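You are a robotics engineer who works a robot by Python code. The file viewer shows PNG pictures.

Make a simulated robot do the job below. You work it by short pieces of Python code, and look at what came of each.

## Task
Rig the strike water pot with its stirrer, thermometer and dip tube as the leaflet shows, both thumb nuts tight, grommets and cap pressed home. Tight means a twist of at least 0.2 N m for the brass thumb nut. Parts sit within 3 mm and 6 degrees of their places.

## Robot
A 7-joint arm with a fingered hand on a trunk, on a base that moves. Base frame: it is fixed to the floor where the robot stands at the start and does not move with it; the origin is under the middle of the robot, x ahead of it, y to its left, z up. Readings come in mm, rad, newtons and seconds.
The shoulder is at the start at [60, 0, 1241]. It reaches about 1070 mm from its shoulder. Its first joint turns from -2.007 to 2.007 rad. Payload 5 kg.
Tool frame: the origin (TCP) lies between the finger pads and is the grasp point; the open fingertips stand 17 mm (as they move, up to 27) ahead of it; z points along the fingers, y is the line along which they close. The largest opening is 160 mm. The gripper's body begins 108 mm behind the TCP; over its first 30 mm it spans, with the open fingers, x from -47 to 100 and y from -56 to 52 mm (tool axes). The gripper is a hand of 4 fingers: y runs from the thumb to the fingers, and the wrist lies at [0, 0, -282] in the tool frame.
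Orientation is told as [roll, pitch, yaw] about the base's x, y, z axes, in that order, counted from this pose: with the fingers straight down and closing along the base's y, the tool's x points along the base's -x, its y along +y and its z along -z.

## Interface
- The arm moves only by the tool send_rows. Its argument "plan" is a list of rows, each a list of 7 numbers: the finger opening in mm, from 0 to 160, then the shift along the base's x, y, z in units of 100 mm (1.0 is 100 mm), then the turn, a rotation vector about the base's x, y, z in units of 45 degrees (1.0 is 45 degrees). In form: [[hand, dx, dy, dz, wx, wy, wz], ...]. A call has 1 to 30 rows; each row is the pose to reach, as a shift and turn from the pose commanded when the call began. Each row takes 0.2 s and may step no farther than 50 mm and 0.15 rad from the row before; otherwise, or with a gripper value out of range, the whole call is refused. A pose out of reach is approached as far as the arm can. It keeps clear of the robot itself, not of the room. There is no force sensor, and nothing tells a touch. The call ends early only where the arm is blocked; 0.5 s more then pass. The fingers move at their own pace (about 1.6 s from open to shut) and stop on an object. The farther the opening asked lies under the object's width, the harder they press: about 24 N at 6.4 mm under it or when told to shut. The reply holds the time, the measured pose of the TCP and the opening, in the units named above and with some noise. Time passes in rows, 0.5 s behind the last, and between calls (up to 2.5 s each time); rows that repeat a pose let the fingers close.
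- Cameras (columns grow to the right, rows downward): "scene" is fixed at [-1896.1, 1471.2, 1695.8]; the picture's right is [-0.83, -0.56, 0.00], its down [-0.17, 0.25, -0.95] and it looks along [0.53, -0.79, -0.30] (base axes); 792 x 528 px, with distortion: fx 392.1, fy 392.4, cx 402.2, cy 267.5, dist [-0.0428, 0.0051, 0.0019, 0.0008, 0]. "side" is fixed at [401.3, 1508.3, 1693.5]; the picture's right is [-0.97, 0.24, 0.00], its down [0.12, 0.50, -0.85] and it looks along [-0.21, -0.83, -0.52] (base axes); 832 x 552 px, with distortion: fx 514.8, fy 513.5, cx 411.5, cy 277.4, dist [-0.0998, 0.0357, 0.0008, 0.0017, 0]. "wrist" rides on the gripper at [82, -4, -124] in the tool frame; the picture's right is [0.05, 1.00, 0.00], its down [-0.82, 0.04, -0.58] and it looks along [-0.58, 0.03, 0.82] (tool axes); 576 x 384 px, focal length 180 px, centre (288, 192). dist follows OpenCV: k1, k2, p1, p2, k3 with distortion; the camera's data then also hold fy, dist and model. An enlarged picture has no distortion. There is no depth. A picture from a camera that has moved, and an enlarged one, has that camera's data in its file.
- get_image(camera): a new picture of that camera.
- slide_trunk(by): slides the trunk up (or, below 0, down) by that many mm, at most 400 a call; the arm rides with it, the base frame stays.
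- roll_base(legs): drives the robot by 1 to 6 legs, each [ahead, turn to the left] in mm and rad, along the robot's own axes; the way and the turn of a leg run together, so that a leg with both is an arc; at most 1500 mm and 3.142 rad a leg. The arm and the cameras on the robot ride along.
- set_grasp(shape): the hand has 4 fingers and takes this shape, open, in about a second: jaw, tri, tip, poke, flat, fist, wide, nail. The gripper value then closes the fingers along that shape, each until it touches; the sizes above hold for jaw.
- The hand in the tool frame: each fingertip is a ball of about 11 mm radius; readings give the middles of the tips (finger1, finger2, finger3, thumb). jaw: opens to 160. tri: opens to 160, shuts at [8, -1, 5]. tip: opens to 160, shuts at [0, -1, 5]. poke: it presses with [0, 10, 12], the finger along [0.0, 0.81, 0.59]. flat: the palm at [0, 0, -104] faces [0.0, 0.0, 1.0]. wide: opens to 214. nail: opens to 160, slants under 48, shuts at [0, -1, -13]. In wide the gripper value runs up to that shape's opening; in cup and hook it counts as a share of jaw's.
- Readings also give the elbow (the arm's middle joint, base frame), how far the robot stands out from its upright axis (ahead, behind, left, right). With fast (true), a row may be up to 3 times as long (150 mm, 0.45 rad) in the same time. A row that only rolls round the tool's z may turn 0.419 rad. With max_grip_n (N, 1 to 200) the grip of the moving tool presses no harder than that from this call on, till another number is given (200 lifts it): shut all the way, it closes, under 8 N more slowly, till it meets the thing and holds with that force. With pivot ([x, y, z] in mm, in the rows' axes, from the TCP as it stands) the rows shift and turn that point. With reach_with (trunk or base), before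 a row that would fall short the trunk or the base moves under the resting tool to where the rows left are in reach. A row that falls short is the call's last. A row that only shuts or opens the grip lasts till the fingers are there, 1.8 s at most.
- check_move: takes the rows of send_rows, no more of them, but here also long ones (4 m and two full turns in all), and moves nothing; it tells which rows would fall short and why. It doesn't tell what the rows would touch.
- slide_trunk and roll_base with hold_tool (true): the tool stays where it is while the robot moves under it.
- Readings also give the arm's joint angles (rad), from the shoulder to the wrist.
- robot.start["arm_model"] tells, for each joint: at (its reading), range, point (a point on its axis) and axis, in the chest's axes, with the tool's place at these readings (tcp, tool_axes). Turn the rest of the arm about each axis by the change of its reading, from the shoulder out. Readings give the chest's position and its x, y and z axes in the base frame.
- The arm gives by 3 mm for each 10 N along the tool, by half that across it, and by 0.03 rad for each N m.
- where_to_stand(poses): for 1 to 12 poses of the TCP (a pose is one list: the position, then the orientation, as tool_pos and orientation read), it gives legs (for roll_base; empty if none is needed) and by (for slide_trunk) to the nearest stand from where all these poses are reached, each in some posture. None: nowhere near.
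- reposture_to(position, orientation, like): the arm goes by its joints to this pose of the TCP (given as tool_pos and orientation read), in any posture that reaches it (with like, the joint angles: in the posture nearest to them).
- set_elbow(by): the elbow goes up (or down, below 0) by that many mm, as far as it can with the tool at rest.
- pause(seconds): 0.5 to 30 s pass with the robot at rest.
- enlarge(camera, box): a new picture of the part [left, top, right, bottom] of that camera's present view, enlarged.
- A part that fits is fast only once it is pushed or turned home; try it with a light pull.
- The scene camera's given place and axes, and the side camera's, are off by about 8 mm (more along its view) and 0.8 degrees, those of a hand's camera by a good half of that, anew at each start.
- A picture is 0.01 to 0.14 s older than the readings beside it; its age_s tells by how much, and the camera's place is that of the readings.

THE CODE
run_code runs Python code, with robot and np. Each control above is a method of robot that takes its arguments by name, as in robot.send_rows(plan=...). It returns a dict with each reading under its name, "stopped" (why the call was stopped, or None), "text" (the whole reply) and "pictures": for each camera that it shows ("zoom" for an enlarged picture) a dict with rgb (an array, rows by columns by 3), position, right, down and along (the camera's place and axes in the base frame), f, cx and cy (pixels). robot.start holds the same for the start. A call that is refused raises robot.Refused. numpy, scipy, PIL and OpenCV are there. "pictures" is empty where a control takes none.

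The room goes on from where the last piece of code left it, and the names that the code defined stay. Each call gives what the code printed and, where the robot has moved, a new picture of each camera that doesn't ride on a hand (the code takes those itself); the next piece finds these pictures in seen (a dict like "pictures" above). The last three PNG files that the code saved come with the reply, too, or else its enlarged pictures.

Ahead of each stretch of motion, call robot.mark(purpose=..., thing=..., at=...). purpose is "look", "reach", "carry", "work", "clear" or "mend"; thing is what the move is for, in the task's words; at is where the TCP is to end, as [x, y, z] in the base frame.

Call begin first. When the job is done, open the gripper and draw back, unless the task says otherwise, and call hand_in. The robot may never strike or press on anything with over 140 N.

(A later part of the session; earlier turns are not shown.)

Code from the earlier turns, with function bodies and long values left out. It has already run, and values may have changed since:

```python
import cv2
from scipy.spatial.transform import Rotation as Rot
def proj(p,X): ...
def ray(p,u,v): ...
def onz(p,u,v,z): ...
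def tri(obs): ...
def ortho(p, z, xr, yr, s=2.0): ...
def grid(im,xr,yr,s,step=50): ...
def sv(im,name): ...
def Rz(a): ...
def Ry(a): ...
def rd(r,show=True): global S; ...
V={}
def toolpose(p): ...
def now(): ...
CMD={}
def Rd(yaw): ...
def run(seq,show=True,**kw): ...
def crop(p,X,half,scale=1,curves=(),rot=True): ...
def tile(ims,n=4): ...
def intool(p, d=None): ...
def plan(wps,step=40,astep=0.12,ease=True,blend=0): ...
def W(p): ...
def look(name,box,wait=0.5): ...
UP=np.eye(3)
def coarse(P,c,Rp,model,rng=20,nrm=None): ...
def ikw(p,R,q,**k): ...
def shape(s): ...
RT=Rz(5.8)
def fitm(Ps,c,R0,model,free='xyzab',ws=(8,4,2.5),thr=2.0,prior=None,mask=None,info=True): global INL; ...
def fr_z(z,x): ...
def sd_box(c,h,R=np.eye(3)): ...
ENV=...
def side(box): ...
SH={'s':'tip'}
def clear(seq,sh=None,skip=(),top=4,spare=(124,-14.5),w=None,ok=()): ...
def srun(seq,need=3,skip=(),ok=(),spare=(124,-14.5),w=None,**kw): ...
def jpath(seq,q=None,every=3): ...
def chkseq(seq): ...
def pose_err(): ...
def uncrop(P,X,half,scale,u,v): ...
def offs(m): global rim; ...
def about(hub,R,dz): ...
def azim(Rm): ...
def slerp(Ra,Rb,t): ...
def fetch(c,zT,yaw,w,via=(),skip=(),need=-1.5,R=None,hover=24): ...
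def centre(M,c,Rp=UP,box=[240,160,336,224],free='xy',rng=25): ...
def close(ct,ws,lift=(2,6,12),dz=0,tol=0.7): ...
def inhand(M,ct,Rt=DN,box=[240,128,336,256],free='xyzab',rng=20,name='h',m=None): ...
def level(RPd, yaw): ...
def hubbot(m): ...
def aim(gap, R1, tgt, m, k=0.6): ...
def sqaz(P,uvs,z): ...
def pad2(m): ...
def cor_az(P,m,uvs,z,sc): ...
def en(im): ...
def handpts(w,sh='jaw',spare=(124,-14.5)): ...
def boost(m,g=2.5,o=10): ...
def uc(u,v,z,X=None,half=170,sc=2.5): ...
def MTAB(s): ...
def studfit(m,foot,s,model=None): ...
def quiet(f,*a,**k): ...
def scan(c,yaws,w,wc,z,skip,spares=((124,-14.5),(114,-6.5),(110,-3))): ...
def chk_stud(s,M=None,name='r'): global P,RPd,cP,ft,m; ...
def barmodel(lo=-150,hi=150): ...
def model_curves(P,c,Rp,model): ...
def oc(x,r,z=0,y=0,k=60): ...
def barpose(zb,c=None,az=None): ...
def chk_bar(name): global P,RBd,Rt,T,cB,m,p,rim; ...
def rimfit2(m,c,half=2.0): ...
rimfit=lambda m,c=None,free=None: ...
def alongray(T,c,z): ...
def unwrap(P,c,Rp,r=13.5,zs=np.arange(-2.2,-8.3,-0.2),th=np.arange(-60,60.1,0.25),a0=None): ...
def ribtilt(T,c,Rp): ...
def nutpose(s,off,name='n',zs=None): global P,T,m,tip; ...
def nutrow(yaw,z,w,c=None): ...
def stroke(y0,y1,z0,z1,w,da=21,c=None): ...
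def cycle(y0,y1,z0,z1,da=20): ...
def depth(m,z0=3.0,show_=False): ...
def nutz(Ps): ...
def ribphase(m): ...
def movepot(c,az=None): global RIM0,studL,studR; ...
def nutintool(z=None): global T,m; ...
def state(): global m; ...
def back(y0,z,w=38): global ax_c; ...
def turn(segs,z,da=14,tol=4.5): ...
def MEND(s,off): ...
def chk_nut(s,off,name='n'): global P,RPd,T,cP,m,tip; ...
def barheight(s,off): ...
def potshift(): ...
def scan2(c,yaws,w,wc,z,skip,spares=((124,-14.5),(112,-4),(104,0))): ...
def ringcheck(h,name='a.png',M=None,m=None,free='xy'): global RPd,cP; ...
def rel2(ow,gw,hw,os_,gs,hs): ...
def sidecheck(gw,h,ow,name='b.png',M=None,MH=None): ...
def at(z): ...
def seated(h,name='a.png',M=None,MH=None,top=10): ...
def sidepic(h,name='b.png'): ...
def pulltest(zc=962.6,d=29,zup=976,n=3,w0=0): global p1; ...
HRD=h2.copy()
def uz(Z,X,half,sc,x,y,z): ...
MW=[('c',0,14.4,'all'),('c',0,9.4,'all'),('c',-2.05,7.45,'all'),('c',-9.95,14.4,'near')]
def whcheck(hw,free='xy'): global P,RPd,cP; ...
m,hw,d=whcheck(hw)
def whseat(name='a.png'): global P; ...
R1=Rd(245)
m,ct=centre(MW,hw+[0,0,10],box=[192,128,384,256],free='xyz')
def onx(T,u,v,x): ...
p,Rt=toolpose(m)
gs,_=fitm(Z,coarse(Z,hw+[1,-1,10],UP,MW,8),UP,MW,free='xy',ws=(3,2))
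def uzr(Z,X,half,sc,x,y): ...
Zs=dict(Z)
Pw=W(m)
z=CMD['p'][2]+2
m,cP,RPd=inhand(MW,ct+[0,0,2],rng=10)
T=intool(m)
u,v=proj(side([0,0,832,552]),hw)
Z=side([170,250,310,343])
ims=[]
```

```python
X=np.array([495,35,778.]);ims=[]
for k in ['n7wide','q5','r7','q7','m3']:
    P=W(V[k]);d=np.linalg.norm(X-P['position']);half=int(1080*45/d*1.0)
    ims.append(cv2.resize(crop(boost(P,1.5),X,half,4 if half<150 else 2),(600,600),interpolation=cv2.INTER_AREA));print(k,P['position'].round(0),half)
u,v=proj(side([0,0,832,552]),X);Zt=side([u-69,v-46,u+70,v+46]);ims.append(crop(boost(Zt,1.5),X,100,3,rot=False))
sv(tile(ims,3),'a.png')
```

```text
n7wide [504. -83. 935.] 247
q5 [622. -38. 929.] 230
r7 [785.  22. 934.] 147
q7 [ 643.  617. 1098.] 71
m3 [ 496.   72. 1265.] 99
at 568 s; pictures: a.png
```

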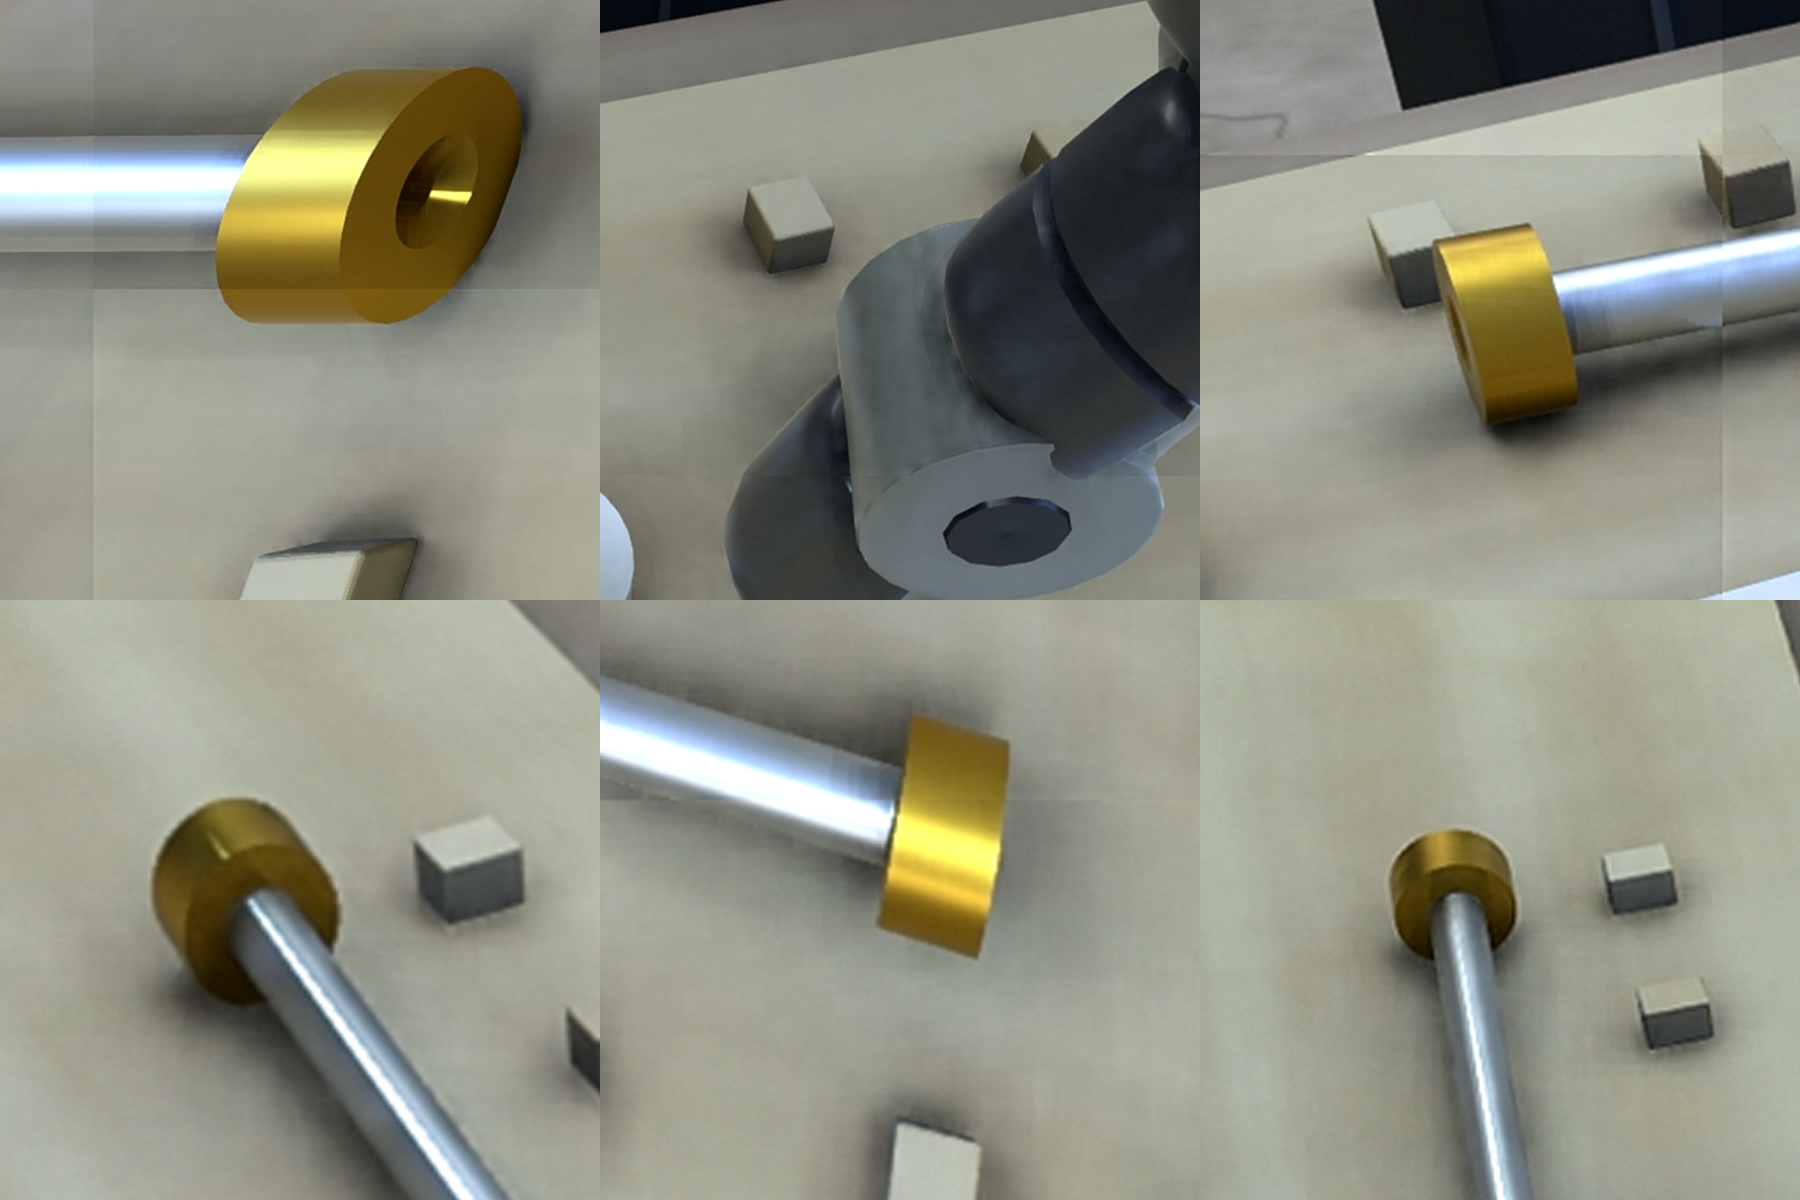

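```python
def back(k,x,y,X=np.array([495,35,778.])):
    P=W(V[k]);half=int(1080*45/np.linalg.norm(X-P['position']));return (P,*uncrop(P,X,half,300/half,x,y))
# blocks: top corners on two views
b1=[tri([back('q5',*a),back('r7',*b)]) for a,b in(((148,183),(168,212)),((207,176),(237,201)))];print(b1)
for z in(776.6,777.6,778.6):
    print(z,[onz(*back('q5',*a),z).round(1).tolist() for a in((148,183),(207,176),(233,228),(173,239))])
print('base',[onz(*back('q5',*a),768.6).round(1).tolist() for a in((172,272),(228,262))])
print('blk2',[onz(*back('r7',*a),778).round(1).tolist() for a in((502,138),(566,127),(590,162),(523,175))])
top,r_=tri([back('n7wide',437,192),back('r7',262,335)]);print('top',top,r_)
tipw=np.array([497,183,773.5])
ax=(top-tipw)/np.linalg.norm(top-tipw);Rw=fr_z(ax,[1,0,0])
Ps=[W(V[k]) for k in('n7wide','r7','m3')]
for rc in(10.0,10.5,11,11.5):
    for Lc in(10,11,12):
        M=[('c',0,rc,'all'),('c',-Lc,rc,'near'),('s',-Lc,0,rc),('s',-110,-Lc-8,4.75)]
        o=[]
        for P in Ps[:1]:
            (c_,R_),_=quiet(fitm,P,top,Rw,M,free='xyzab',ws=(10,6,3,2));o.append((round(INL,2),c_.round(1).tolist(),R_[:,2].round(3).tolist()))
        print(rc,Lc,o)
sv(np.zeros((8,8,3),np.uint8),'a.png')
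```

```text
[(array([466.19,  21.08, 776.82]), [np.float64(0.9885098962944564), np.float64(0.988509896294333)]), (array([465.97,  30.57, 776.52]), [np.float64(0.9452520615088443), np.float64(0.9452520615088597)])]
776.6 [[466.8, 20.2, 776.6], [466.9, 29.6, 776.6], [478.5, 30.4, 776.6], [479.1, 20.9, 776.6]]
777.6 [[467.8, 19.8, 777.6], [467.9, 29.1, 777.6], [479.4, 29.9, 777.6], [480.1, 20.5, 777.6]]
778.6 [[468.9, 19.4, 778.6], [468.9, 28.7, 778.6], [480.3, 29.5, 778.6], [481.0, 20.1, 778.6]]
base [[478.5, 22.0, 768.6], [477.9, 31.1, 768.6]]
blk2 [[463.4, 69.5, 778.0], [463.5, 78.7, 778.0], [474.3, 79.5, 778.0], [474.5, 69.9, 778.0]]
top [503.95  27.76 777.94] [np.float64(1.4457431734129866), np.float64(1.445743173413009)]
10.0 10 [(np.float64(0.12), [504.5, 12.0, 799.5], [0.059, -0.994, 0.093])]
10.0 11 [(np.float64(0.44), [504.5, 16.7, 791.5], [0.066, -0.997, 0.04])]
10.0 12 [(np.float64(0.42), [504.5, 16.4, 791.1], [0.061, -0.993, 0.099])]
10.5 10 [(np.float64(0.13), [505.0, 7.0, 805.4], [0.065, -0.998, 0.01])]
10.5 11 [(np.float64(0.45), [504.5, 19.4, 787.2], [0.064, -0.997, 0.052])]
10.5 12 [(np.float64(0.39), [504.6, 20.6, 785.2], [0.061, -0.995, 0.075])]
11 10 [(np.float64(0.12), [504.8, 11.9, 798.6], [0.062, -0.987, 0.151])]
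11 11 [(np.float64(0.24), [504.5, 20.0, 787.7], [0.064, -0.996, 0.056])]
11 12 [(np.float64(0.44), [504.6, 26.3, 777.7], [0.062, -0.998, 0.034])]
11.5 10 [(np.float64(0.3), [504.5, 27.7, 777.7], [0.051, -0.988, 0.148])]
11.5 11 [(np.float64(0.25), [504.5, 29.5, 774.5], [0.052, -0.992, 0.114])]
11.5 12 [(np.float64(0.15), [503.7, 27.2, 778.4], [0.042, -0.992, 0.121])]
at 568 s; pictures: a.png
```

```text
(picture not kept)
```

```python
ims=[]
for X in(np.array([753,-115,788.]),np.array([660,-135,791.])):
    for k in ['w7wide','n7wide','m4']:
        P=W(V[k]);d=np.linalg.norm(X-P['position']);half=int(1080*50/d*1.15)
        ims.append(cv2.resize(crop(boost(P,1.5),X,half,2),(600,600),interpolation=cv2.INTER_AREA))
sv(tile(ims,3),'a.png')
def back(k,x,y,X):
    P=W(V[k]);half=int(1080*50/np.linalg.norm(X-P['position'])*1.15);return (P,*uncrop(P,X,half,300/half,x,y))
print(RT)
```

```text
[[ 0.99 -0.1   0.  ]
 [ 0.1   0.99  0.  ]
 [ 0.    0.    1.  ]]
at 568 s; pictures: a.png
```

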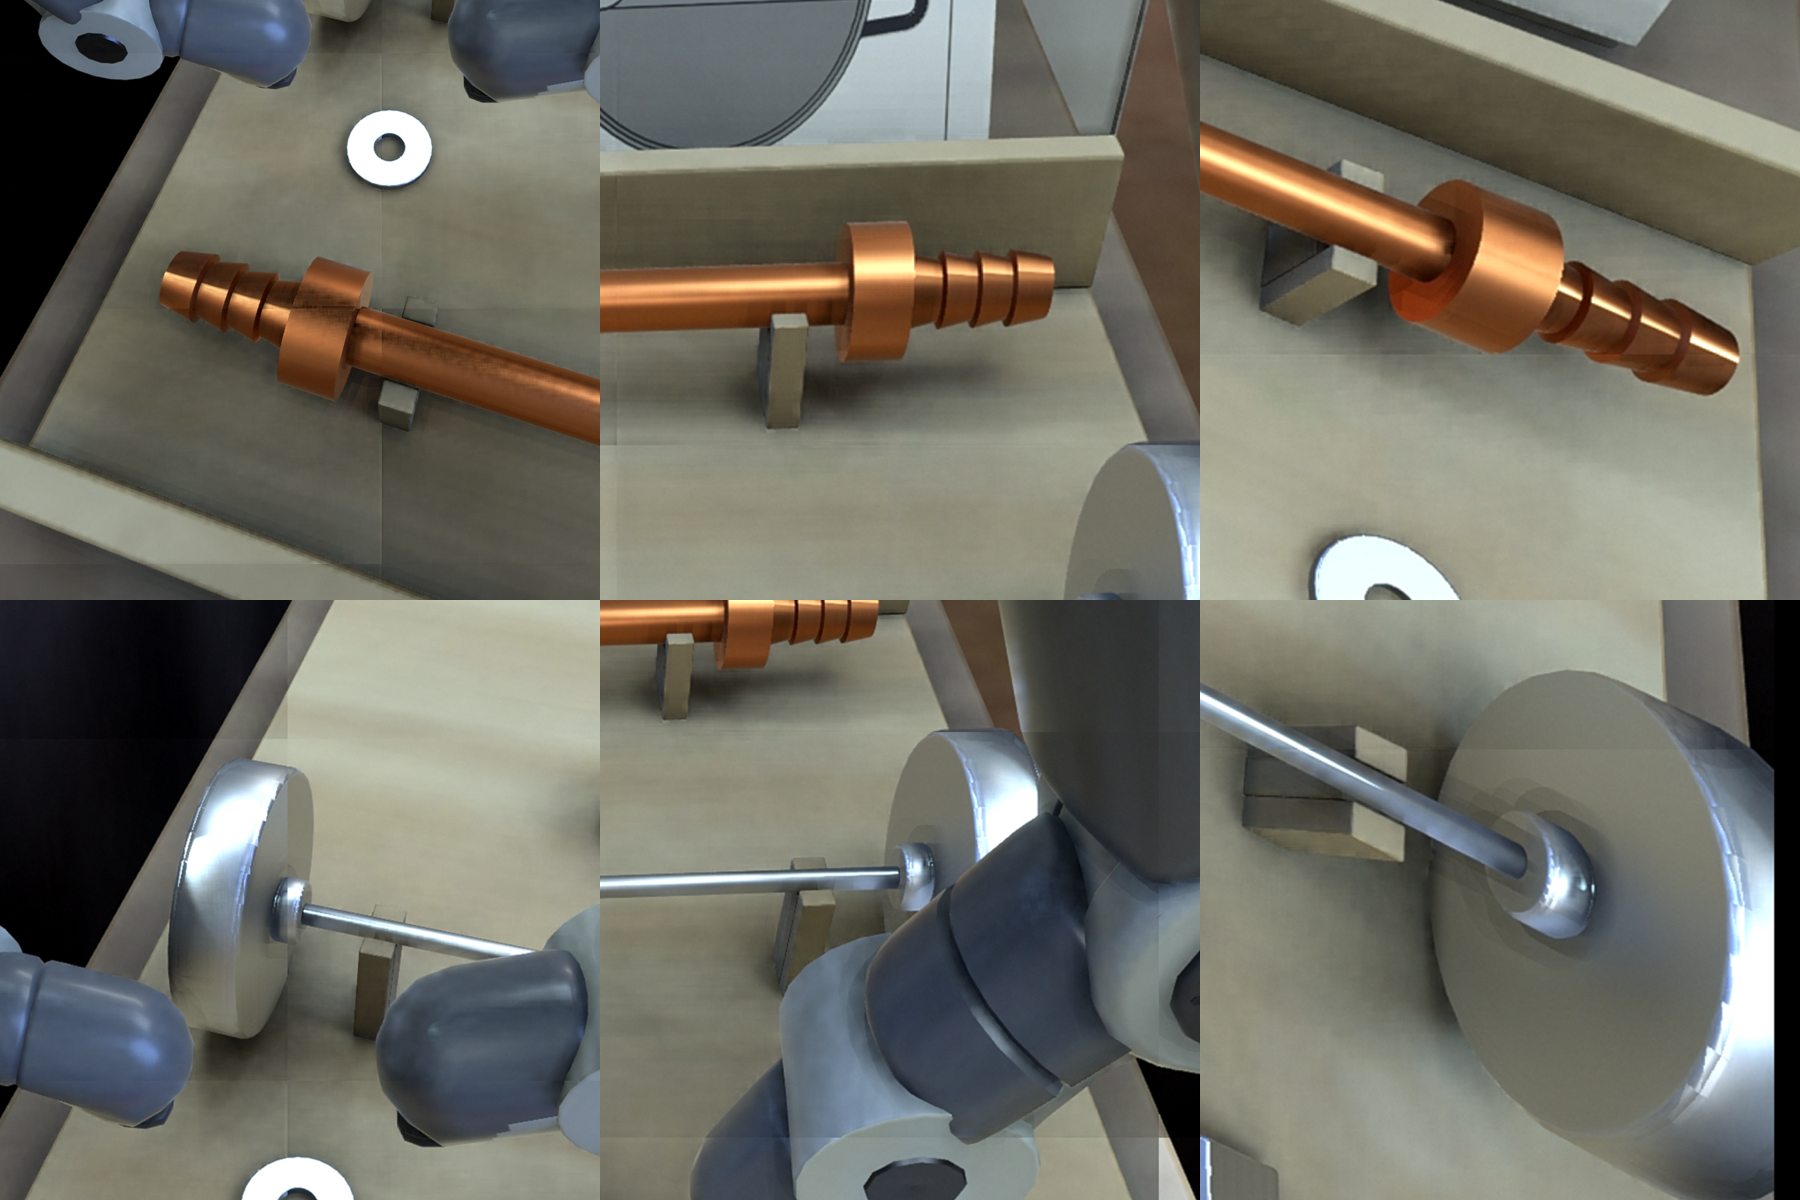

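```python
XD=np.array([753,-115,788.]);XT=np.array([660,-135,791.])
def t3(X,*obs):
    p,r_=tri([back(k,x,y,X) for k,x,y in obs]);return p.round(1),np.round(r_,1)
print('barb end',t3(XD,('w7wide',169,279),('n7wide',453,287),('m4',527,358)))
print('collar under',t3(XD,('w7wide',354,336),('n7wide',247,294),('m4',238,252)))
print('prong near top',t3(XD,('n7wide',190,320),('m4',152,270),('w7wide',420,310)))
print('prong far top',t3(XD,('m4',158,175),('w7wide',398,400)))
print('rail end top (z793.6)',[onz(*back('n7wide',x,y,XD),793.6).round(1) for x,y in((522,155),(515,137))],'base',onz(*back('n7wide',491,287,XD),768.6).round(1),onz(*back('m4',551,265,XD),768.6).round(1))
print('boss face',t3(XT,('w7wide',303,312),('n7wide',302,278),('m4',320,266)))
print('th cradle',t3(XT,('w7wide',377,345),('n7wide',208,264),('m4',180,138)))
Ps=[W(V[k]) for k in('w7wide','n7wide','m4')];ax=RT@[0,-1,0];Rr=fr_z(ax,[1,0,0])
cu=t3(XD,('w7wide',354,336),('n7wide',247,294),('m4',238,252))[0]
for rc in(10.5,11,11.5):
    for Lc in(10,11,12):
        M=[('c',0,rc,'all'),('c',Lc,rc,'near'),('s',0,Lc,rc),('s',-60,-20,4.75)];o=[]
        for P in Ps:
            (c_,R_),_=quiet(fitm,P,cu,Rr,M,free='xyz',ws=(10,6,3,2));o.append((round(float(INL),2),c_.round(1).tolist()))
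        print(rc,Lc,o)
bf=t3(XT,('w7wide',303,312),('n7wide',302,278),('m4',320,266))[0]
MT=[('c',0,5.5,'all'),('c',5,22.5,'all'),('c',17,22.5,'near'),('s',-150,-1,2)]
ims=[]
for P in Ps:
    d=np.linalg.norm(XT-P['position']);half=int(1080*50/d*1.15);ims.append(cv2.resize(crop(boost(P,1.5),XT,half,2,model_curves(P,bf,Rr,MT)),(600,600),interpolation=cv2.INTER_AREA))
sv(tile(ims,3),'a.png')
```

```text
barb end (array([ 759. , -141. ,  788.2]), array([2.2, 1.2, 1.9]))
collar under (array([ 755. , -105.3,  788.1]), array([2. , 1.1, 1.2]))
prong near top (array([746.2, -95.8, 787.9]), array([0.7, 0.9, 1.6]))
prong far top (array([761.4, -93.3, 789.2]), array([1., 1.]))
rail end top (z793.6) [array([ 792.3, -156.6,  793.6]), array([ 798.9, -156.2,  793.6])] base [ 791.8 -156.9  768.6] [ 793.4 -157.3  768.6]
boss face (array([ 663.8, -134.5,  792.7]), array([1.9, 1. , 1.1]))
th cradle (array([ 667.7, -118.3,  793. ]), array([1.3, 1.2, 1.4]))
10.5 10 [(0.3, [755.6, -104.8, 790.0]), (0.56, [745.1, -104.7, 793.6]), (0.66, [751.5, -103.2, 794.2])]
10.5 11 [(0.29, [755.5, -104.8, 790.0]), (0.58, [744.1, -104.7, 794.2]), (0.53, [750.8, -102.8, 795.1])]
10.5 12 [(0.31, [755.7, -105.1, 790.5]), (0.56, [744.2, -104.7, 794.2]), (0.52, [750.7, -102.8, 795.2])]
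11 10 [(0.29, [755.6, -105.0, 790.1]), (0.54, [754.0, -105.6, 788.2]), (0.61, [755.8, -106.2, 788.0])]
11 11 [(0.3, [755.6, -104.9, 790.2]), (0.41, [753.2, -105.5, 788.7]), (0.36, [756.7, -106.8, 786.5])]
11 12 [(0.27, [755.7, -105.0, 790.4]), (0.39, [753.3, -105.5, 788.7]), (0.4, [756.5, -106.6, 786.8])]
11.5 10 [(0.28, [755.7, -104.9, 790.5]), (0.6, [758.4, -106.0, 785.5]), (0.33, [758.6, -107.9, 784.4])]
11.5 11 [(0.29, [755.7, -105.0, 790.5]), (0.43, [771.6, -107.0, 778.2]), (0.34, [766.7, -113.3, 772.7])]
11.5 12 [(0.29, [755.7, -104.9, 790.6]), (0.37, [767.8, -106.8, 780.3]), (0.37, [763.2, -111.1, 777.2])]
at 568 s; pictures: a.png
```

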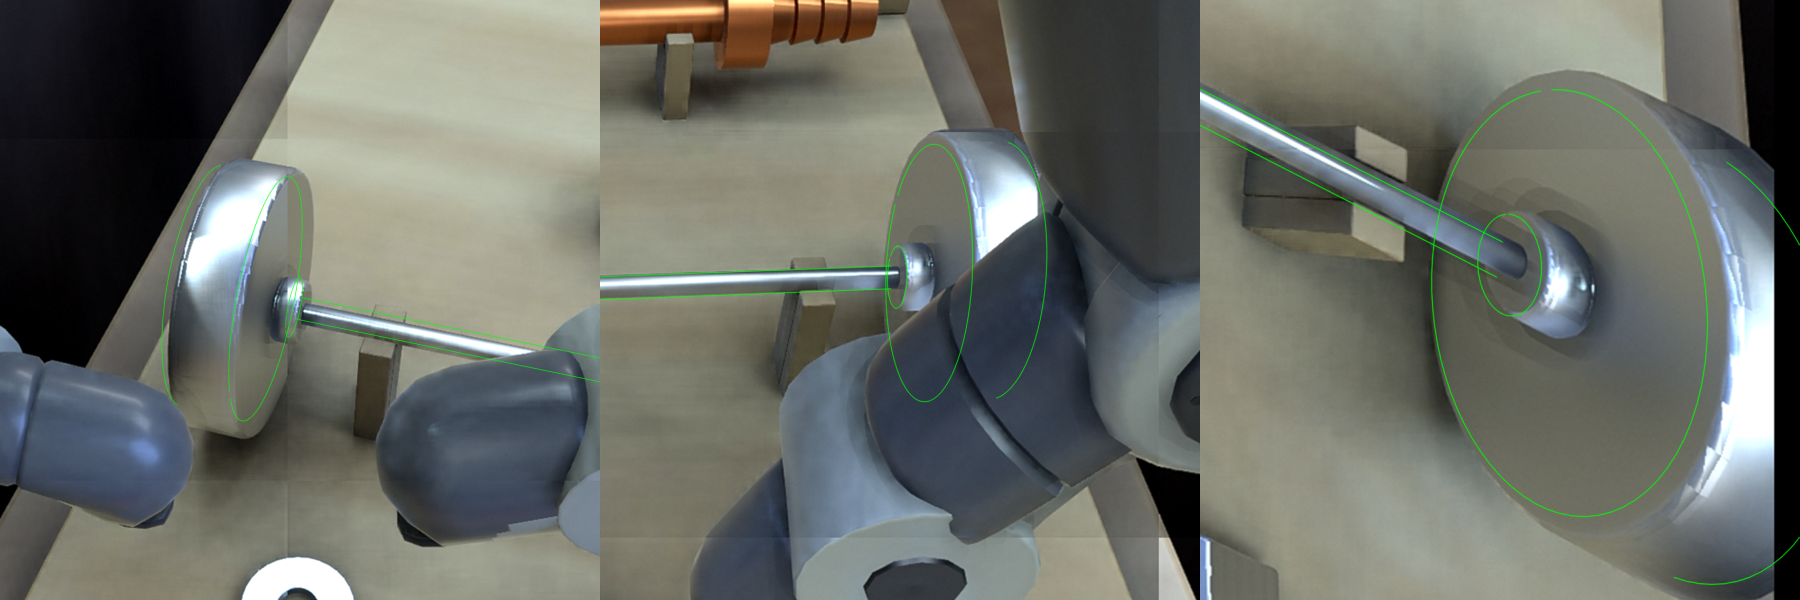

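```python
def sd_rod(a,ax,L,r):
    a=np.array(a,float);ax=np.array(ax,float)/np.linalg.norm(ax)
    def f(X):
        t=(X-a)@ax;d=np.linalg.norm(X-a-t[:,None]*ax,axis=1)-r;b=np.maximum(-t,t-L)
        return np.hypot(np.maximum(d,0),np.maximum(b,0))+np.minimum(np.maximum(d,b),0)
    return f
AY=RT@[0,1,0]
DU=np.array([755.3,-105.6,788.4]);TB=np.array([663.8,-134.5,793.3])
WA=np.array([-0.058,0.9974,-0.043]);WU=np.array([504.6,25,779.9])+12*WA
ENV['dip']=sd_rod(DU,AY,177.5,4.75);ENV['dipc']=sd_rod(DU,-AY,10,11);ENV['barb']=sd_rod(DU,-AY,35.5,6)
ENV['dcrA']=sd_box(np.r_[(DU+11*AY)[:2],778.6],[10,2.7,10],RT);ENV['dcrB']=sd_box(np.r_[(DU+144.5*AY)[:2],778.6],[10,2.7,10],RT)
ENV['therm']=sd_rod(TB,AY,142,2);ENV['dial']=sd_rod(TB-6*AY,-AY,11,25);ENV['boss']=sd_rod(TB,-AY,6,6)
ENV['thcA']=sd_box(np.r_[(TB+119*AY)[:2],781],[7,2.7,12.5],RT);ENV['thcB']=sd_box(np.r_[(TB+15.5*AY)[:2],781],[7,2.7,12.5],RT)
ENV['well']=sd_rod(WU,WA,148,4.75);ENV['wellc']=sd_rod(WU,-WA,12,11)
ENV['blk1']=sd_box([472.5,25.5,772.6],[6,5,4],RT);ENV['blk2']=sd_box([468,73,772.6],[6,5,4],RT)
def Rg(d,be,al=0):
    # d: rod direction (top to tip); hand leaning be toward the top, rolled al about the rod
    d=np.array(d,float)/np.linalg.norm(d);dn=np.array([0,0,-1.]);dn-=d*(dn@d);dn/=np.linalg.norm(dn)
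    R=fr_z(dn,-d);return Rot.from_rotvec(d*np.radians(al)).as_matrix()@R@Ry(-be)
R=Rg(AY,35);print(R[:,2],R.T@AY,Rg(AY,0,10)[:,2])
BC=np.array([0,-0.9,4.5])
def gtest(U0,d,s,be,al,dia,skip,gap=7):
    R=Rg(d,be,al);p=U0+s*d-R@BC
    o=[quiet(clear,[(p+[0,0,h],R,w_) for h in hs],sh='tip',skip=skip,top=2,spare=sp) for w_,sp,hs in((dia+gap,(124,-14.5),(0,6,14,25)),(dia-1,(110,-3),(0,)),(dia-2,(97,3.5),(0,)))]
    return [round(float(q[0]),1) for q in o],' | '.join(q[1][7:] for q in o)
for s,dia,sk in((-23,11,('barb',)),(-5,22,('dipc','dip','barb')),(27,9.5,('dip',)),(45,9.5,('dip',)),(65,9.5,('dip',))):
    for be in(0,20,35,45):
        best=max([(min(r[0][:2]),al,r) for al in(-12,-8,-4,0,4,8,12) for r in[gtest(DU,AY,s,be,al,dia,sk)]],key=lambda t:t[0])
        print(s,be,best[1],best[2][1])
sv(np.zeros((8,8,3),np.uint8),'a.png')
```

```text
[-0.06  0.57 -0.82] [-0.82 -0.    0.57] [-0.17 -0.02 -0.98]
-23 0 -8 th-rail -0.9@0, th-dipc 4.2@0 | f3-thcB -1.3@0, f3-therm -1.3@0 | f3-therm -11.7@0, f3-board -3.8@0
-23 20 -4 th-rail -2.8@0, th-dipc 4.3@0 | f1-board -2.1@0, th-rail 0.0@0 | f3-therm -8.5@0, f1-board -7.3@0
-23 35 0 th-rail -5.2@0, f2-dipc 4.4@0 | th-rail -2.5@0, f1-board -2.3@0 | f1-board -7.6@0, th-rail -2.3@0
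-23 45 0 th-rail -6.0@0, f1-board 1.5@0 | f1-board -7.1@0, th-rail -3.9@0 | f1-board -11.7@0, f1-table -5.7@0
-5 0 12 th-rail -11.8@0, th-board 2.9@0 | th-rail -10.2@0, f1-dial -7.4@0 | f1-dial -12.5@0, th-rail -9.8@0
-5 20 -8 f1-dial -5.7@2, th-rail -5.6@0 | f1-dial -10.3@0, f1-board -9.8@0 | f1-board -13.9@0, f1-dial -12.4@0
-5 35 -4 th-rail -7.1@0, f1-dial -4.6@2 | f1-dial -11.1@0, f1-board -10.0@0 | f1-board -13.6@0, f1-dial -12.1@0
-5 45 0 th-rail -9.5@0, f1-dial -4.7@2 | f1-dial -12.9@0, f1-board -7.1@0 | f1-dial -14.1@0, f1-board -11.7@0
27 0 0 th-rail -3.3@0, th-dcrA 4.6@0 | f1-thcB -0.8@0, th-rail -0.7@0 | f1-thcB -12.7@0, f1-therm -10.3@0
27 20 4 th-rail -5.5@0, f1-dial 1.1@0 | f1-thcB -2.9@0, th-rail -2.7@0 | f1-thcB -12.8@0, f1-therm -11.5@0
27 35 8 th-rail -8.2@0, f1-dial -7.0@0 | f1-dial -7.2@0, th-rail -5.9@0 | f1-thcB -11.7@0, f1-therm -11.4@0
27 45 12 th-rail -10.9@0, f1-dial -9.9@0 | f1-dial -10.3@0, th-rail -9.6@0 | f1-therm -10.6@0, f1-thcB -10.1@0
45 0 -8 th-rail -0.4@0, f2-board 4.6@0 | f3-therm -1.3@0, f1-therm -1.3@0 | f3-therm -11.7@0, f1-therm -11.7@0
45 20 0 th-rail -3.7@0, f2-board 7.4@0 | f1-therm -2.1@0, th-rail -1.1@0 | f1-therm -11.6@0, f3-therm -5.6@0
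45 35 4 th-rail -6.3@0, f1-dial 3.3@0 | th-rail -4.1@0, f1-therm -3.9@0 | f1-therm -11.4@0, th-rail -3.8@0
45 45 4 th-rail -7.5@0, f1-dial -5.7@0 | f1-therm -7.7@0, f1-thcB -6.5@0 | f1-therm -9.0@0, f1-thcB -7.6@0
65 0 0 th-rail -3.3@0, f2-board 7.3@0 | th-rail -0.7@0, f3-thcA -0.6@0 | f1-therm -10.3@0, f3-therm -10.3@0
65 20 0 th-rail -3.7@0, f2-board 7.4@0 | f1-therm -2.1@0, th-rail -1.1@0 | f1-therm -11.6@0, f3-therm -5.6@0
65 35 4 th-rail -6.3@0, th-board 6.8@0 | th-rail -4.1@0, f1-therm -3.9@0 | f1-therm -11.4@0, th-rail -3.8@0
65 45 4 th-rail -7.5@0, f1-therm -0.1@0 | f1-therm -7.7@0, th-rail -5.3@0 | f1-therm -9.0@0, th-rail -5.1@0
at 568 s; pictures: a.png
```

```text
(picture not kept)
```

```python
print('board edge',[round(float(ENV['board'](np.array([[x,40,765.]]))[0]),1) for x in(400,410,420,430,440)],[round(float(ENV['table'](np.array([[x,40,755.]]))[0]),1) for x in(400,410,420,430,440)])
for be in(30,35,40,45):
    for al in(0,3):
        R=Rg(WA,be,al);p=WU+12.5*WA+[0,0,1.7]-R@BC
        print(be,al,[quiet(clear,[(p+[0,0,h],R,w_) for h in hs],sh='tip',skip=('well',),top=4,spare=sp)[1][7:] for w_,sp,hs in((19,(124,-14.5),(0,6,14,25)),(8,(97,3.5),(0,)))])
def Rup(be,az):
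    # rod plumb, fingers pointing to azimuth az, camera up
    return Rz(az)@Ry(-(90-be))@Rd(180)
be=38;dT=np.array([-np.cos(np.radians(be)),0,np.sin(np.radians(be))]);print(Rup(be,0)@dT,Rup(be,0)[:,2])
qn=np.array(S['joint angles'])
for az in range(-60,61,15):
    R=Rup(be,az);p=HRD+[0,0,10+12.5]-R@BC
    o=quiet(clear,[(p+[0,0,h],R,w_) for h,w_ in((0,8),(0,26),(10,8),(30,8))],sh='tip',skip=('gredS',),top=2,spare=(97,3.5))[1];o2=quiet(clear,[(p,R,28)],sh='tip',skip=('gredS',),top=1)[1]
    q,e=ikw(p,R,qn);q2,e2=ikw(p+[0,0,160],R,q);print(az,o,o2,q.round(2),q2.round(2),np.round([e,e2],1) if np.isscalar(e) else '')
sv(np.zeros((8,8,3),np.uint8),'a.png')
```

```text
board edge [30.2, 20.2, 10.3, 0.3, -2.4] [0.2, -7.6, -7.6, -7.6, -7.6]
30 0 ['f2-board -0.4@0, th-board 0.4@0, th-wellc 3.9@0, f2-wellc 5.5@0', 'f1-table -6.0@0, f2-board -0.4@0, th-board 0.4@0, th-wellc 0.8@0']
30 3 ['th-board -0.7@0, f2-board 0.7@0, th-wellc 3.8@0, th-table 5.3@0', 'f1-table -0.9@0, th-board -0.4@0, f2-board 0.4@0, th-wellc 0.7@0']
35 0 ['f2-board -0.3@0, th-board 0.4@0, th-wellc 3.9@0, f2-blk1 5.4@0', 'f1-table -8.3@0, f2-board -0.3@0, th-board 0.4@0, th-wellc 0.5@0']
35 3 ['th-board -0.7@0, f2-board 0.8@0, th-wellc 3.8@0, th-table 5.3@0', 'f1-table -3.2@0, th-board -0.4@0, th-wellc 0.4@0, f2-board 0.5@0']
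40 0 ['f2-board -0.2@0, th-board 0.3@0, th-wellc 3.8@0, f2-blk1 4.9@0', 'f1-table -10.5@0, f2-board -0.2@0, th-wellc 0.2@0, th-board 0.3@0']
40 3 ['th-board -0.8@0, f2-board 0.9@0, th-wellc 3.8@0, th-table 5.2@0', 'f1-table -5.4@0, th-board -0.5@0, th-wellc 0.2@0, f2-board 0.6@0']
45 0 ['f2-board -0.2@0, th-board 0.3@0, th-wellc 3.7@0, f2-blk1 4.3@0', 'f1-table -12.6@0, f2-board -0.2@0, th-wellc -0.0@0, th-board 0.3@0']
45 3 ['th-board -0.8@0, f2-board 0.9@0, th-wellc 3.7@0, th-table 5.2@0', 'f1-table -7.5@0, th-board -0.5@0, th-wellc -0.1@0, f2-board 0.6@0']
[ 0.  0. -1.] [ 0.79  0.   -0.62]
-60 clear: f3-pot 2.7@0, f2-bar 11.0@0 clear: f2-bar 11.0@0 [-1.05  1.14 -0.69  1.04 -0.75  1.74  3.  ] [-1.06  1.   -0.8   0.92 -0.91  2.02  2.71] [0. 0.]
-45 clear: f3-pot 9.8@0, f2-bar 11.0@0 clear: f2-bar 11.0@0 [-0.18  1.19  1.07  1.34 -2.6   2.44  3.  ] [-0.22  0.93  1.03  1.24 -2.5   2.53  2.75] [0. 0.]
-30 clear: f2-bar 11.0@0, th-bar 11.2@0 clear: f2-bar 11.0@0 [-0.03  1.21  1.21  1.59 -2.74  2.36  3.  ] [-0.02  0.95  1.28  1.5  -2.6   2.42  2.76] [0 0]
-15 clear: th-nutSL 8.6@1, f2-bar 11.0@0 clear: th-nutSL 8.2@0 [ 0.11  1.21  1.28  1.81 -2.78  2.19  3.  ] [ 0.16  0.97  1.45  1.72 -2.6   2.24  2.77] [0 0]
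0 clear: th-nutSL 8.1@1, f1-shaft 10.3@0 clear: th-nutSL 7.6@0 [ 0.25  1.19  1.33  1.99 -2.78  1.95  3.  ] [ 0.34  0.98  1.57  1.9  -2.54  1.99  2.77] [0 0]
15 clear: f3-bar -11.1@0, f3-gwhS 5.1@2 clear: f3-bar 7.1@0 [ 0.41  1.16  1.34  2.13 -2.74  1.65  3.  ] [ 0.52  0.96  1.64  2.03 -2.42  1.65  2.76] [0 0]
30 clear: f3-bar -11.1@0, f3-gwhS -3.7@0 clear: f3-bar -0.0@0 [-1.25  0.63 -0.86  2.2  -0.15 -0.46  2.44] [-1.43  0.24 -1.03  2.11 -0.42  0.02  2.25] [0 0]
45 clear: f3-bar -8.0@0, f3-gwhS -2.3@0 clear: f3-bar 1.3@0 [-0.44  0.44 -0.09  2.21 -0.21 -0.51  1.95] [ 0.36  0.17  0.78  2.12 -1.12 -0.01  2.54] [0 0]
60 clear: f3-shaft 4.2@0, f2-shaft 6.7@1 clear: f2-shaft 6.7@0 [ 0.24  0.54  0.53  2.15 -0.66 -0.39  1.85] [ 0.94  0.73  1.53  2.06 -1.36  0.37  2.02] [0 0]
at 568 s; pictures: a.png
```

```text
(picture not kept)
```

```python
for az in range(75,151,15):
    R=Rup(be,az);p=HRD+[0,0,10+12.5]-R@BC
    o=quiet(clear,[(p+[0,0,h],R,w_) for h,w_ in((0,8),(0,26),(10,8),(30,8))],sh='tip',skip=('gredS',),top=3,spare=(97,3.5))[1];o2=quiet(clear,[(p,R,28)],sh='tip',skip=('gredS',),top=1)[1]
    q,e=ikw(p,R,qn);q2,e2=ikw(p+[0,0,160],R,q);print(az,o,o2,q.round(2),q2.round(2),np.round([e,e2],1))
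RW=Rg(WA,be,2);pw=WU+12.5*WA+[0,0,1.7]-RW@BC;print(pw)
p0=CMD['p']
seq=[(p0,CMD['R'],30)]+plan([(p0+[0,0,40],None,50),([560,300,1012],Rd(185),50),([510,90,910],slerp(Rd(110),RW,0.6),50),(pw+[0,0,45],RW,50)],step=[22,46,46,30],astep=0.14,blend=25)
print(len(seq));clear(seq);chkseq(seq);jpath(seq);sv(np.zeros((8,8,3),np.uint8),'a.png')
```

```text
75 clear: f3-shaft 9.0@0, f2-bar 11.0@0, th-bar 11.2@0 clear: f2-bar 11.0@0 [ 0.76  0.97  1.16  2.03 -0.88  0.1   1.25] [ 0.93  0.9   1.54  1.94 -0.84  0.5   1.16] [0 0]
90 clear: f2-bar 11.0@0, th-bar 11.2@0, f3-shaft 18.8@0 clear: f2-bar 11.0@0 [ 0.82  1.25  1.33  1.86 -0.82  0.53  0.64] [ 0.88  1.06  1.56  1.77 -0.73  0.79  0.65] [0 0]
105 clear: f3-pot 7.0@0, f2-bar 11.0@0, th-bar 11.2@0 clear: f2-bar 11.0@0 [ 0.75  1.35  1.37  1.65 -0.78  0.9   0.19] [ 0.77  1.15  1.54  1.56 -0.71  1.12  0.23] [0 0]
120 clear: f3-pot 2.7@0, f2-bar 11.0@0, th-bar 11.2@0 clear: f2-bar 11.0@0 [ 0.63  1.38  1.36  1.4  -0.79  1.27 -0.19] [ 0.62  1.18  1.48  1.31 -0.74  1.48 -0.14] [0 0]
135 clear: f3-pot 9.8@0, f2-bar 11.0@0, th-bar 11.2@0 clear: f2-bar 11.0@0 [ 0.45  1.39  1.29  1.12 -0.86  1.66 -0.56] [ 0.42  1.2   1.36  1.   -0.85  1.89 -0.55] [0 0]
150 clear: th-shaft 6.4@0, f2-bar 11.0@0, th-bar 11.2@0 clear: th-shaft 6.9@0 [ 0.22  1.41  1.17  0.76 -1.02  2.11 -1.03] [ 0.13  1.23  1.14  0.56 -1.12  2.5  -1.17] [0 0]
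[502.56  46.78 784.24]
26
  clear: th-shaft 6.2@0, f2-shaft 10.2@0, f2-bar 12.5@1, th-gwhS 12.7@1
every row is in reach
fingertips at the last pose, as now bent (base frame): [[379.0, 6.0, 828.0], [485.0, 38.0, 840.0], [378.0, 55.0, 863.0], [522.0, 39.0, 840.0]]
[[ 0.25  0.81  0.85  1.47 -1.02  1.36  1.04]
 [ 0.37  0.69  0.87  1.59 -0.94  1.34  1.18]
 [ 0.58  0.52  0.87  1.8  -0.8   1.21  1.47]
 [ 0.78  0.38  0.83  1.96 -0.64  1.12  1.67]
 [ 0.89  0.4   0.75  1.99 -0.51  1.08  1.84]
 [ 0.99  0.44  0.66  2.02 -0.39  1.05  1.99]
 [ 1.09  0.5   0.56  2.02 -0.27  1.02  2.13]
 [ 1.2   0.64  0.48  1.96 -0.17  1.02  2.18]
 [ 1.28  0.86  0.45  1.82 -0.17  1.11  2.07]]
at 568 s; pictures: scene, side, a.png
```

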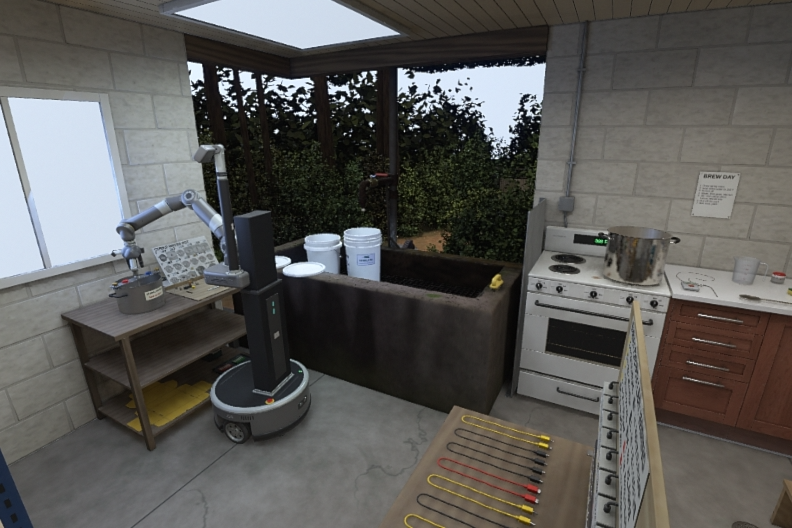

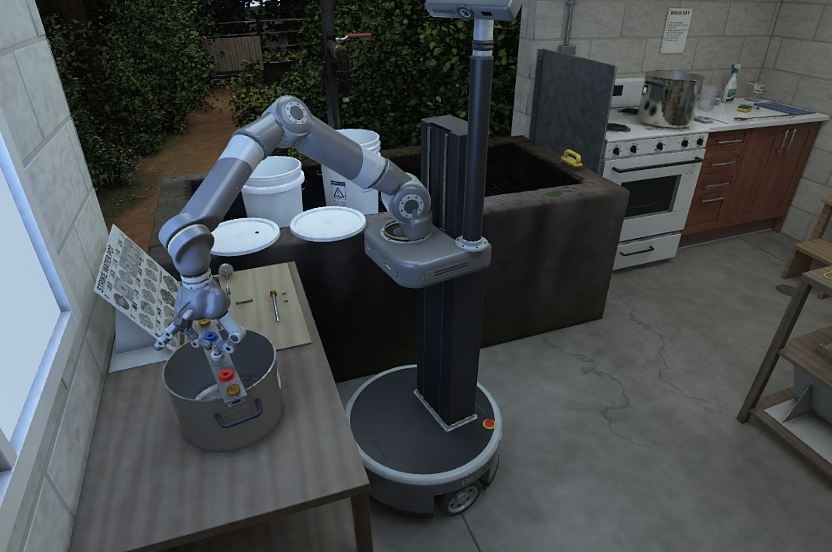

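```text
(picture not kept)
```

```python
robot.mark(purpose='reach',thing='thermowell',at=[503,47,784])
srun(seq,need=4)
print(quiet(clear,[(CMD['p'],RW,160)],sh='tip')[1])
shape('tip');SH['s']='tip'
m=look('t1',[192,64,384,320],0);P=W(m)
MWL=[('c',12,10.9,'all'),('c',12,4.3,'all'),('c',0,10.9,'far'),('s',0,12,10.9),('s',-140,-25,4.75)]
RWL=fr_z(-WA,[1,0,0])
c,R_=fitm(P,coarse(P,WU,RWL,MWL,25),RWL,MWL,free='xyzab',ws=(5,3,2),prior=[2,2,2,1,1,1])
sv(crop(P,WU+30*WA,260,2,model_curves(P,c,R_,MWL+[('c',-148,4,'all')])),'a.png')
u,v=proj(side([0,0,832,552]),WU);Z=side([u-69,v-46,u+70,v+46]);sv(np.asarray(boost(Z,1.4)['rgb']),'b.png')
```

```text
clear: th-shaft 6.2@0, f2-shaft 10.2@0, f2-bar 12.5@1, th-gwhS 12.7@1
t 574.5 pos [502.1, 44.7, 827.6] ori [0.047, -0.625, 1.604] w 49.6 q [1.278, 0.869, 0.443, 1.817, -0.162, 1.117, 2.059]  
 cam-tool [502.94  45.93 826.96] err [ 0.39 -0.85 -2.27] rot err mrad [3.62 3.29 0.61]
clear:
t 575.4 pos [502.2, 44.9, 827.9] ori [0.048, -0.622, 1.6] w 159.2 q [1.278, 0.867, 0.443, 1.819, -0.162, 1.114, 2.061]  
[[29.6, 124.5, -15.4], [0.4, 88.5, 7.3], [-30.0, 125.7, -14.8], [0.0, -88.8, 5.4]]
  fit [504.07  36.8  780.04] axis [0.064, -0.998, 0.019]   inl 0.35 rms 0.35
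at 575 s; pictures: scene, side, a.png, b.png
```

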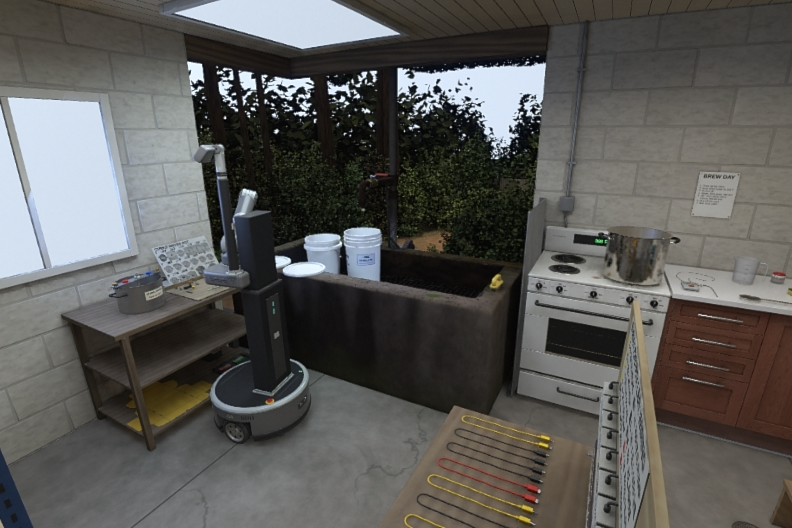

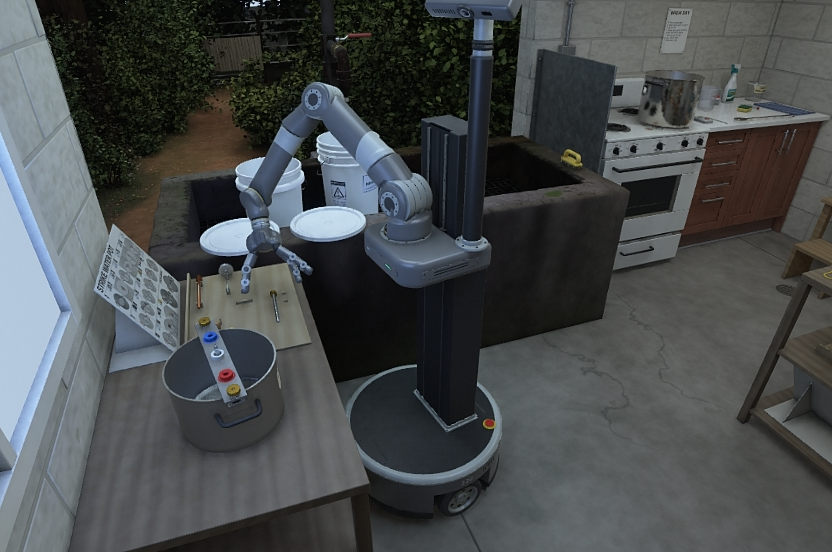

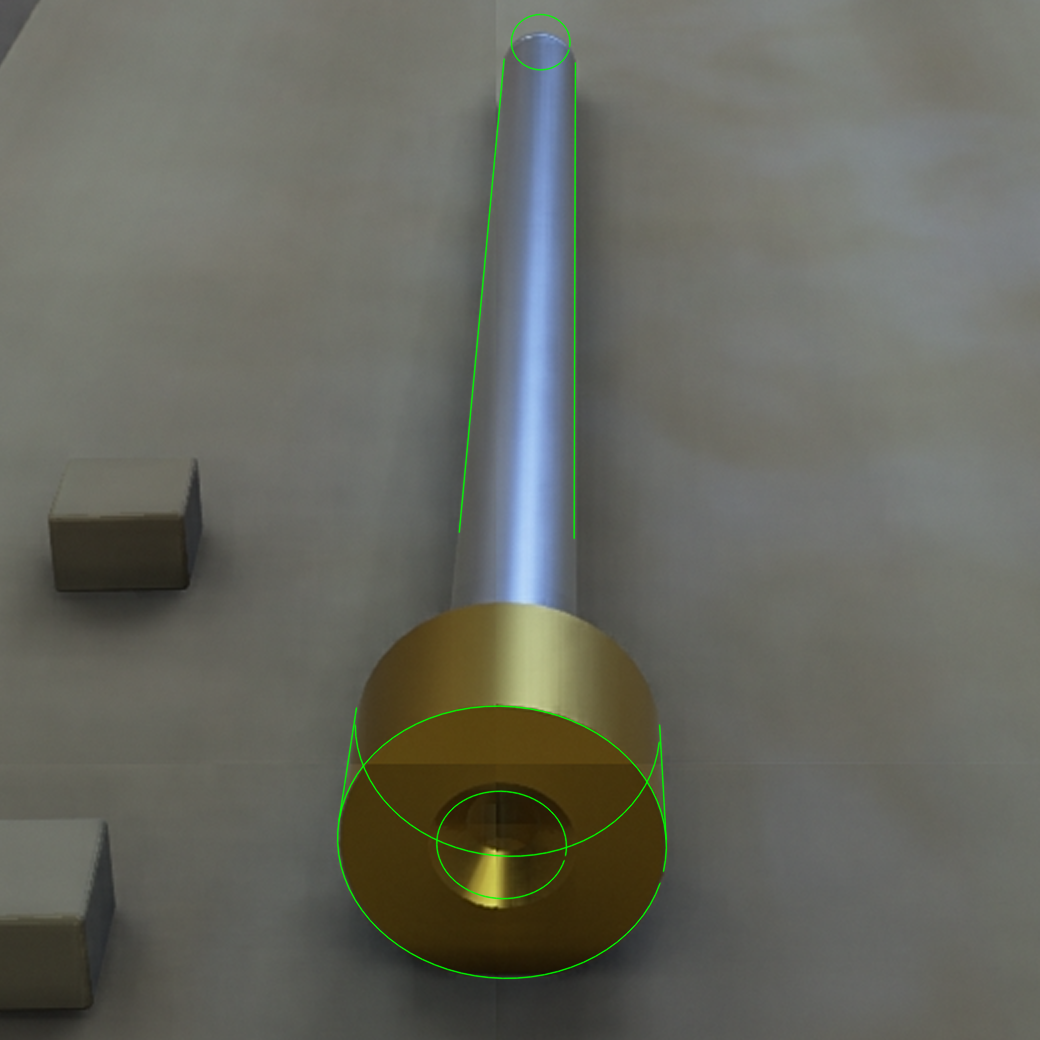

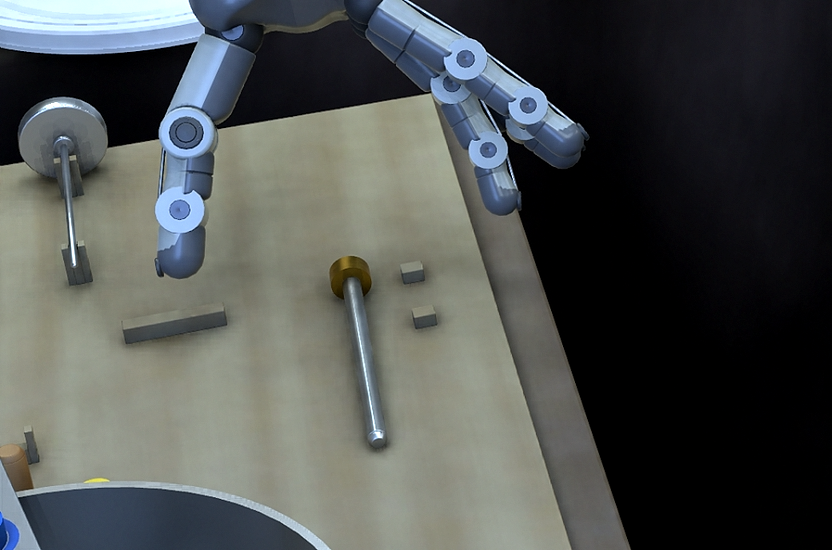

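```python
WU=c.copy();WA=np.array([-0.062,0.9972,-0.042]);RW=Rg(WA,be,2);pw=WU+12.7*WA+[0,0,1.6]-RW@BC
ENV['well']=sd_rod(WU,WA,148,4.75);ENV['wellc']=sd_rod(WU,-WA,12,11)
e=toolpose(m)[0]-CMD['p'];pg=pw-np.r_[0.6*e[:2],0.5*e[2]]
seq=[(pg+[0,0,h],RW,19) for h in(42,38,34,30,26,22,18,13,9,6)]
srun(seq,need=1.5,max_grip_n=5);print(S['fingertips'])
MWL=[('c',12,10.9,'all'),('c',12,4.8,'all'),('c',0,10.9,'near'),('s',0,12,10.9),('s',-135,-25,4.75)]
def wellT(c0,R0,name='a.png',M=None,free='xyzab',rng=20):
    M=M or MWL
    m=look('h',[240,64,336,256],0);T=intool(m);c,R_=fitm(T,coarse(T,c0,R0,M,rng),R0,M,free=free,ws=(5,3,2),prior=[2,2,2,1,1,1])
    sv(crop(boost(T,1.5),c-10*R_[:,2],240,2,model_curves(T,c,R_,M)),name);return m,c,R_
p,Rt=now();m,cw,Rw_=wellT((WU-p)@Rt,Rt.T@RWL);print('pinch point on axis, tool',cw-12.7*Rw_[:,2],' world up in tool',Rt[2],'WU',p+Rt@cw)
u,v=proj(side([0,0,832,552]),WU);Z=side([u-69,v-46,u+70,v+46]);sv(crop(boost(Z,1.5),WU,110,4,rot=False),'b.png')
```

```text
clear: th-wellc 4.7@9, th-well 5.9@9, f2-wellc 6.2@9, f2-well 6.3@9
t 577.9 pos [503.5, 45.4, 791.0] ori [0.048, -0.622, 1.6] w 23.4 q [1.253, 0.946, 0.414, 1.787, -0.15, 1.058, 2.056]  
 cam-tool [503.41  46.01 790.62] err [ 0.51 -0.73 -0.63] rot err mrad [ 2.26  3.85 -3.39]
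[[29.6, 124.5, -15.4], [-0.7, 20.1, 5.6], [-30.0, 125.7, -14.8], [-0.2, -28.2, 5.4]]
  fit [13.89 -0.28  4.21] axis [0.789, -0.006, -0.615]   inl 0.39 rms 0.28
pinch point on axis, tool [ 3.87 -0.21 12.01]  world up in tool [-0.58  0.04 -0.81] WU [503.75  37.2  779.1 ]
at 578 s; pictures: scene, side, a.png, b.png
```

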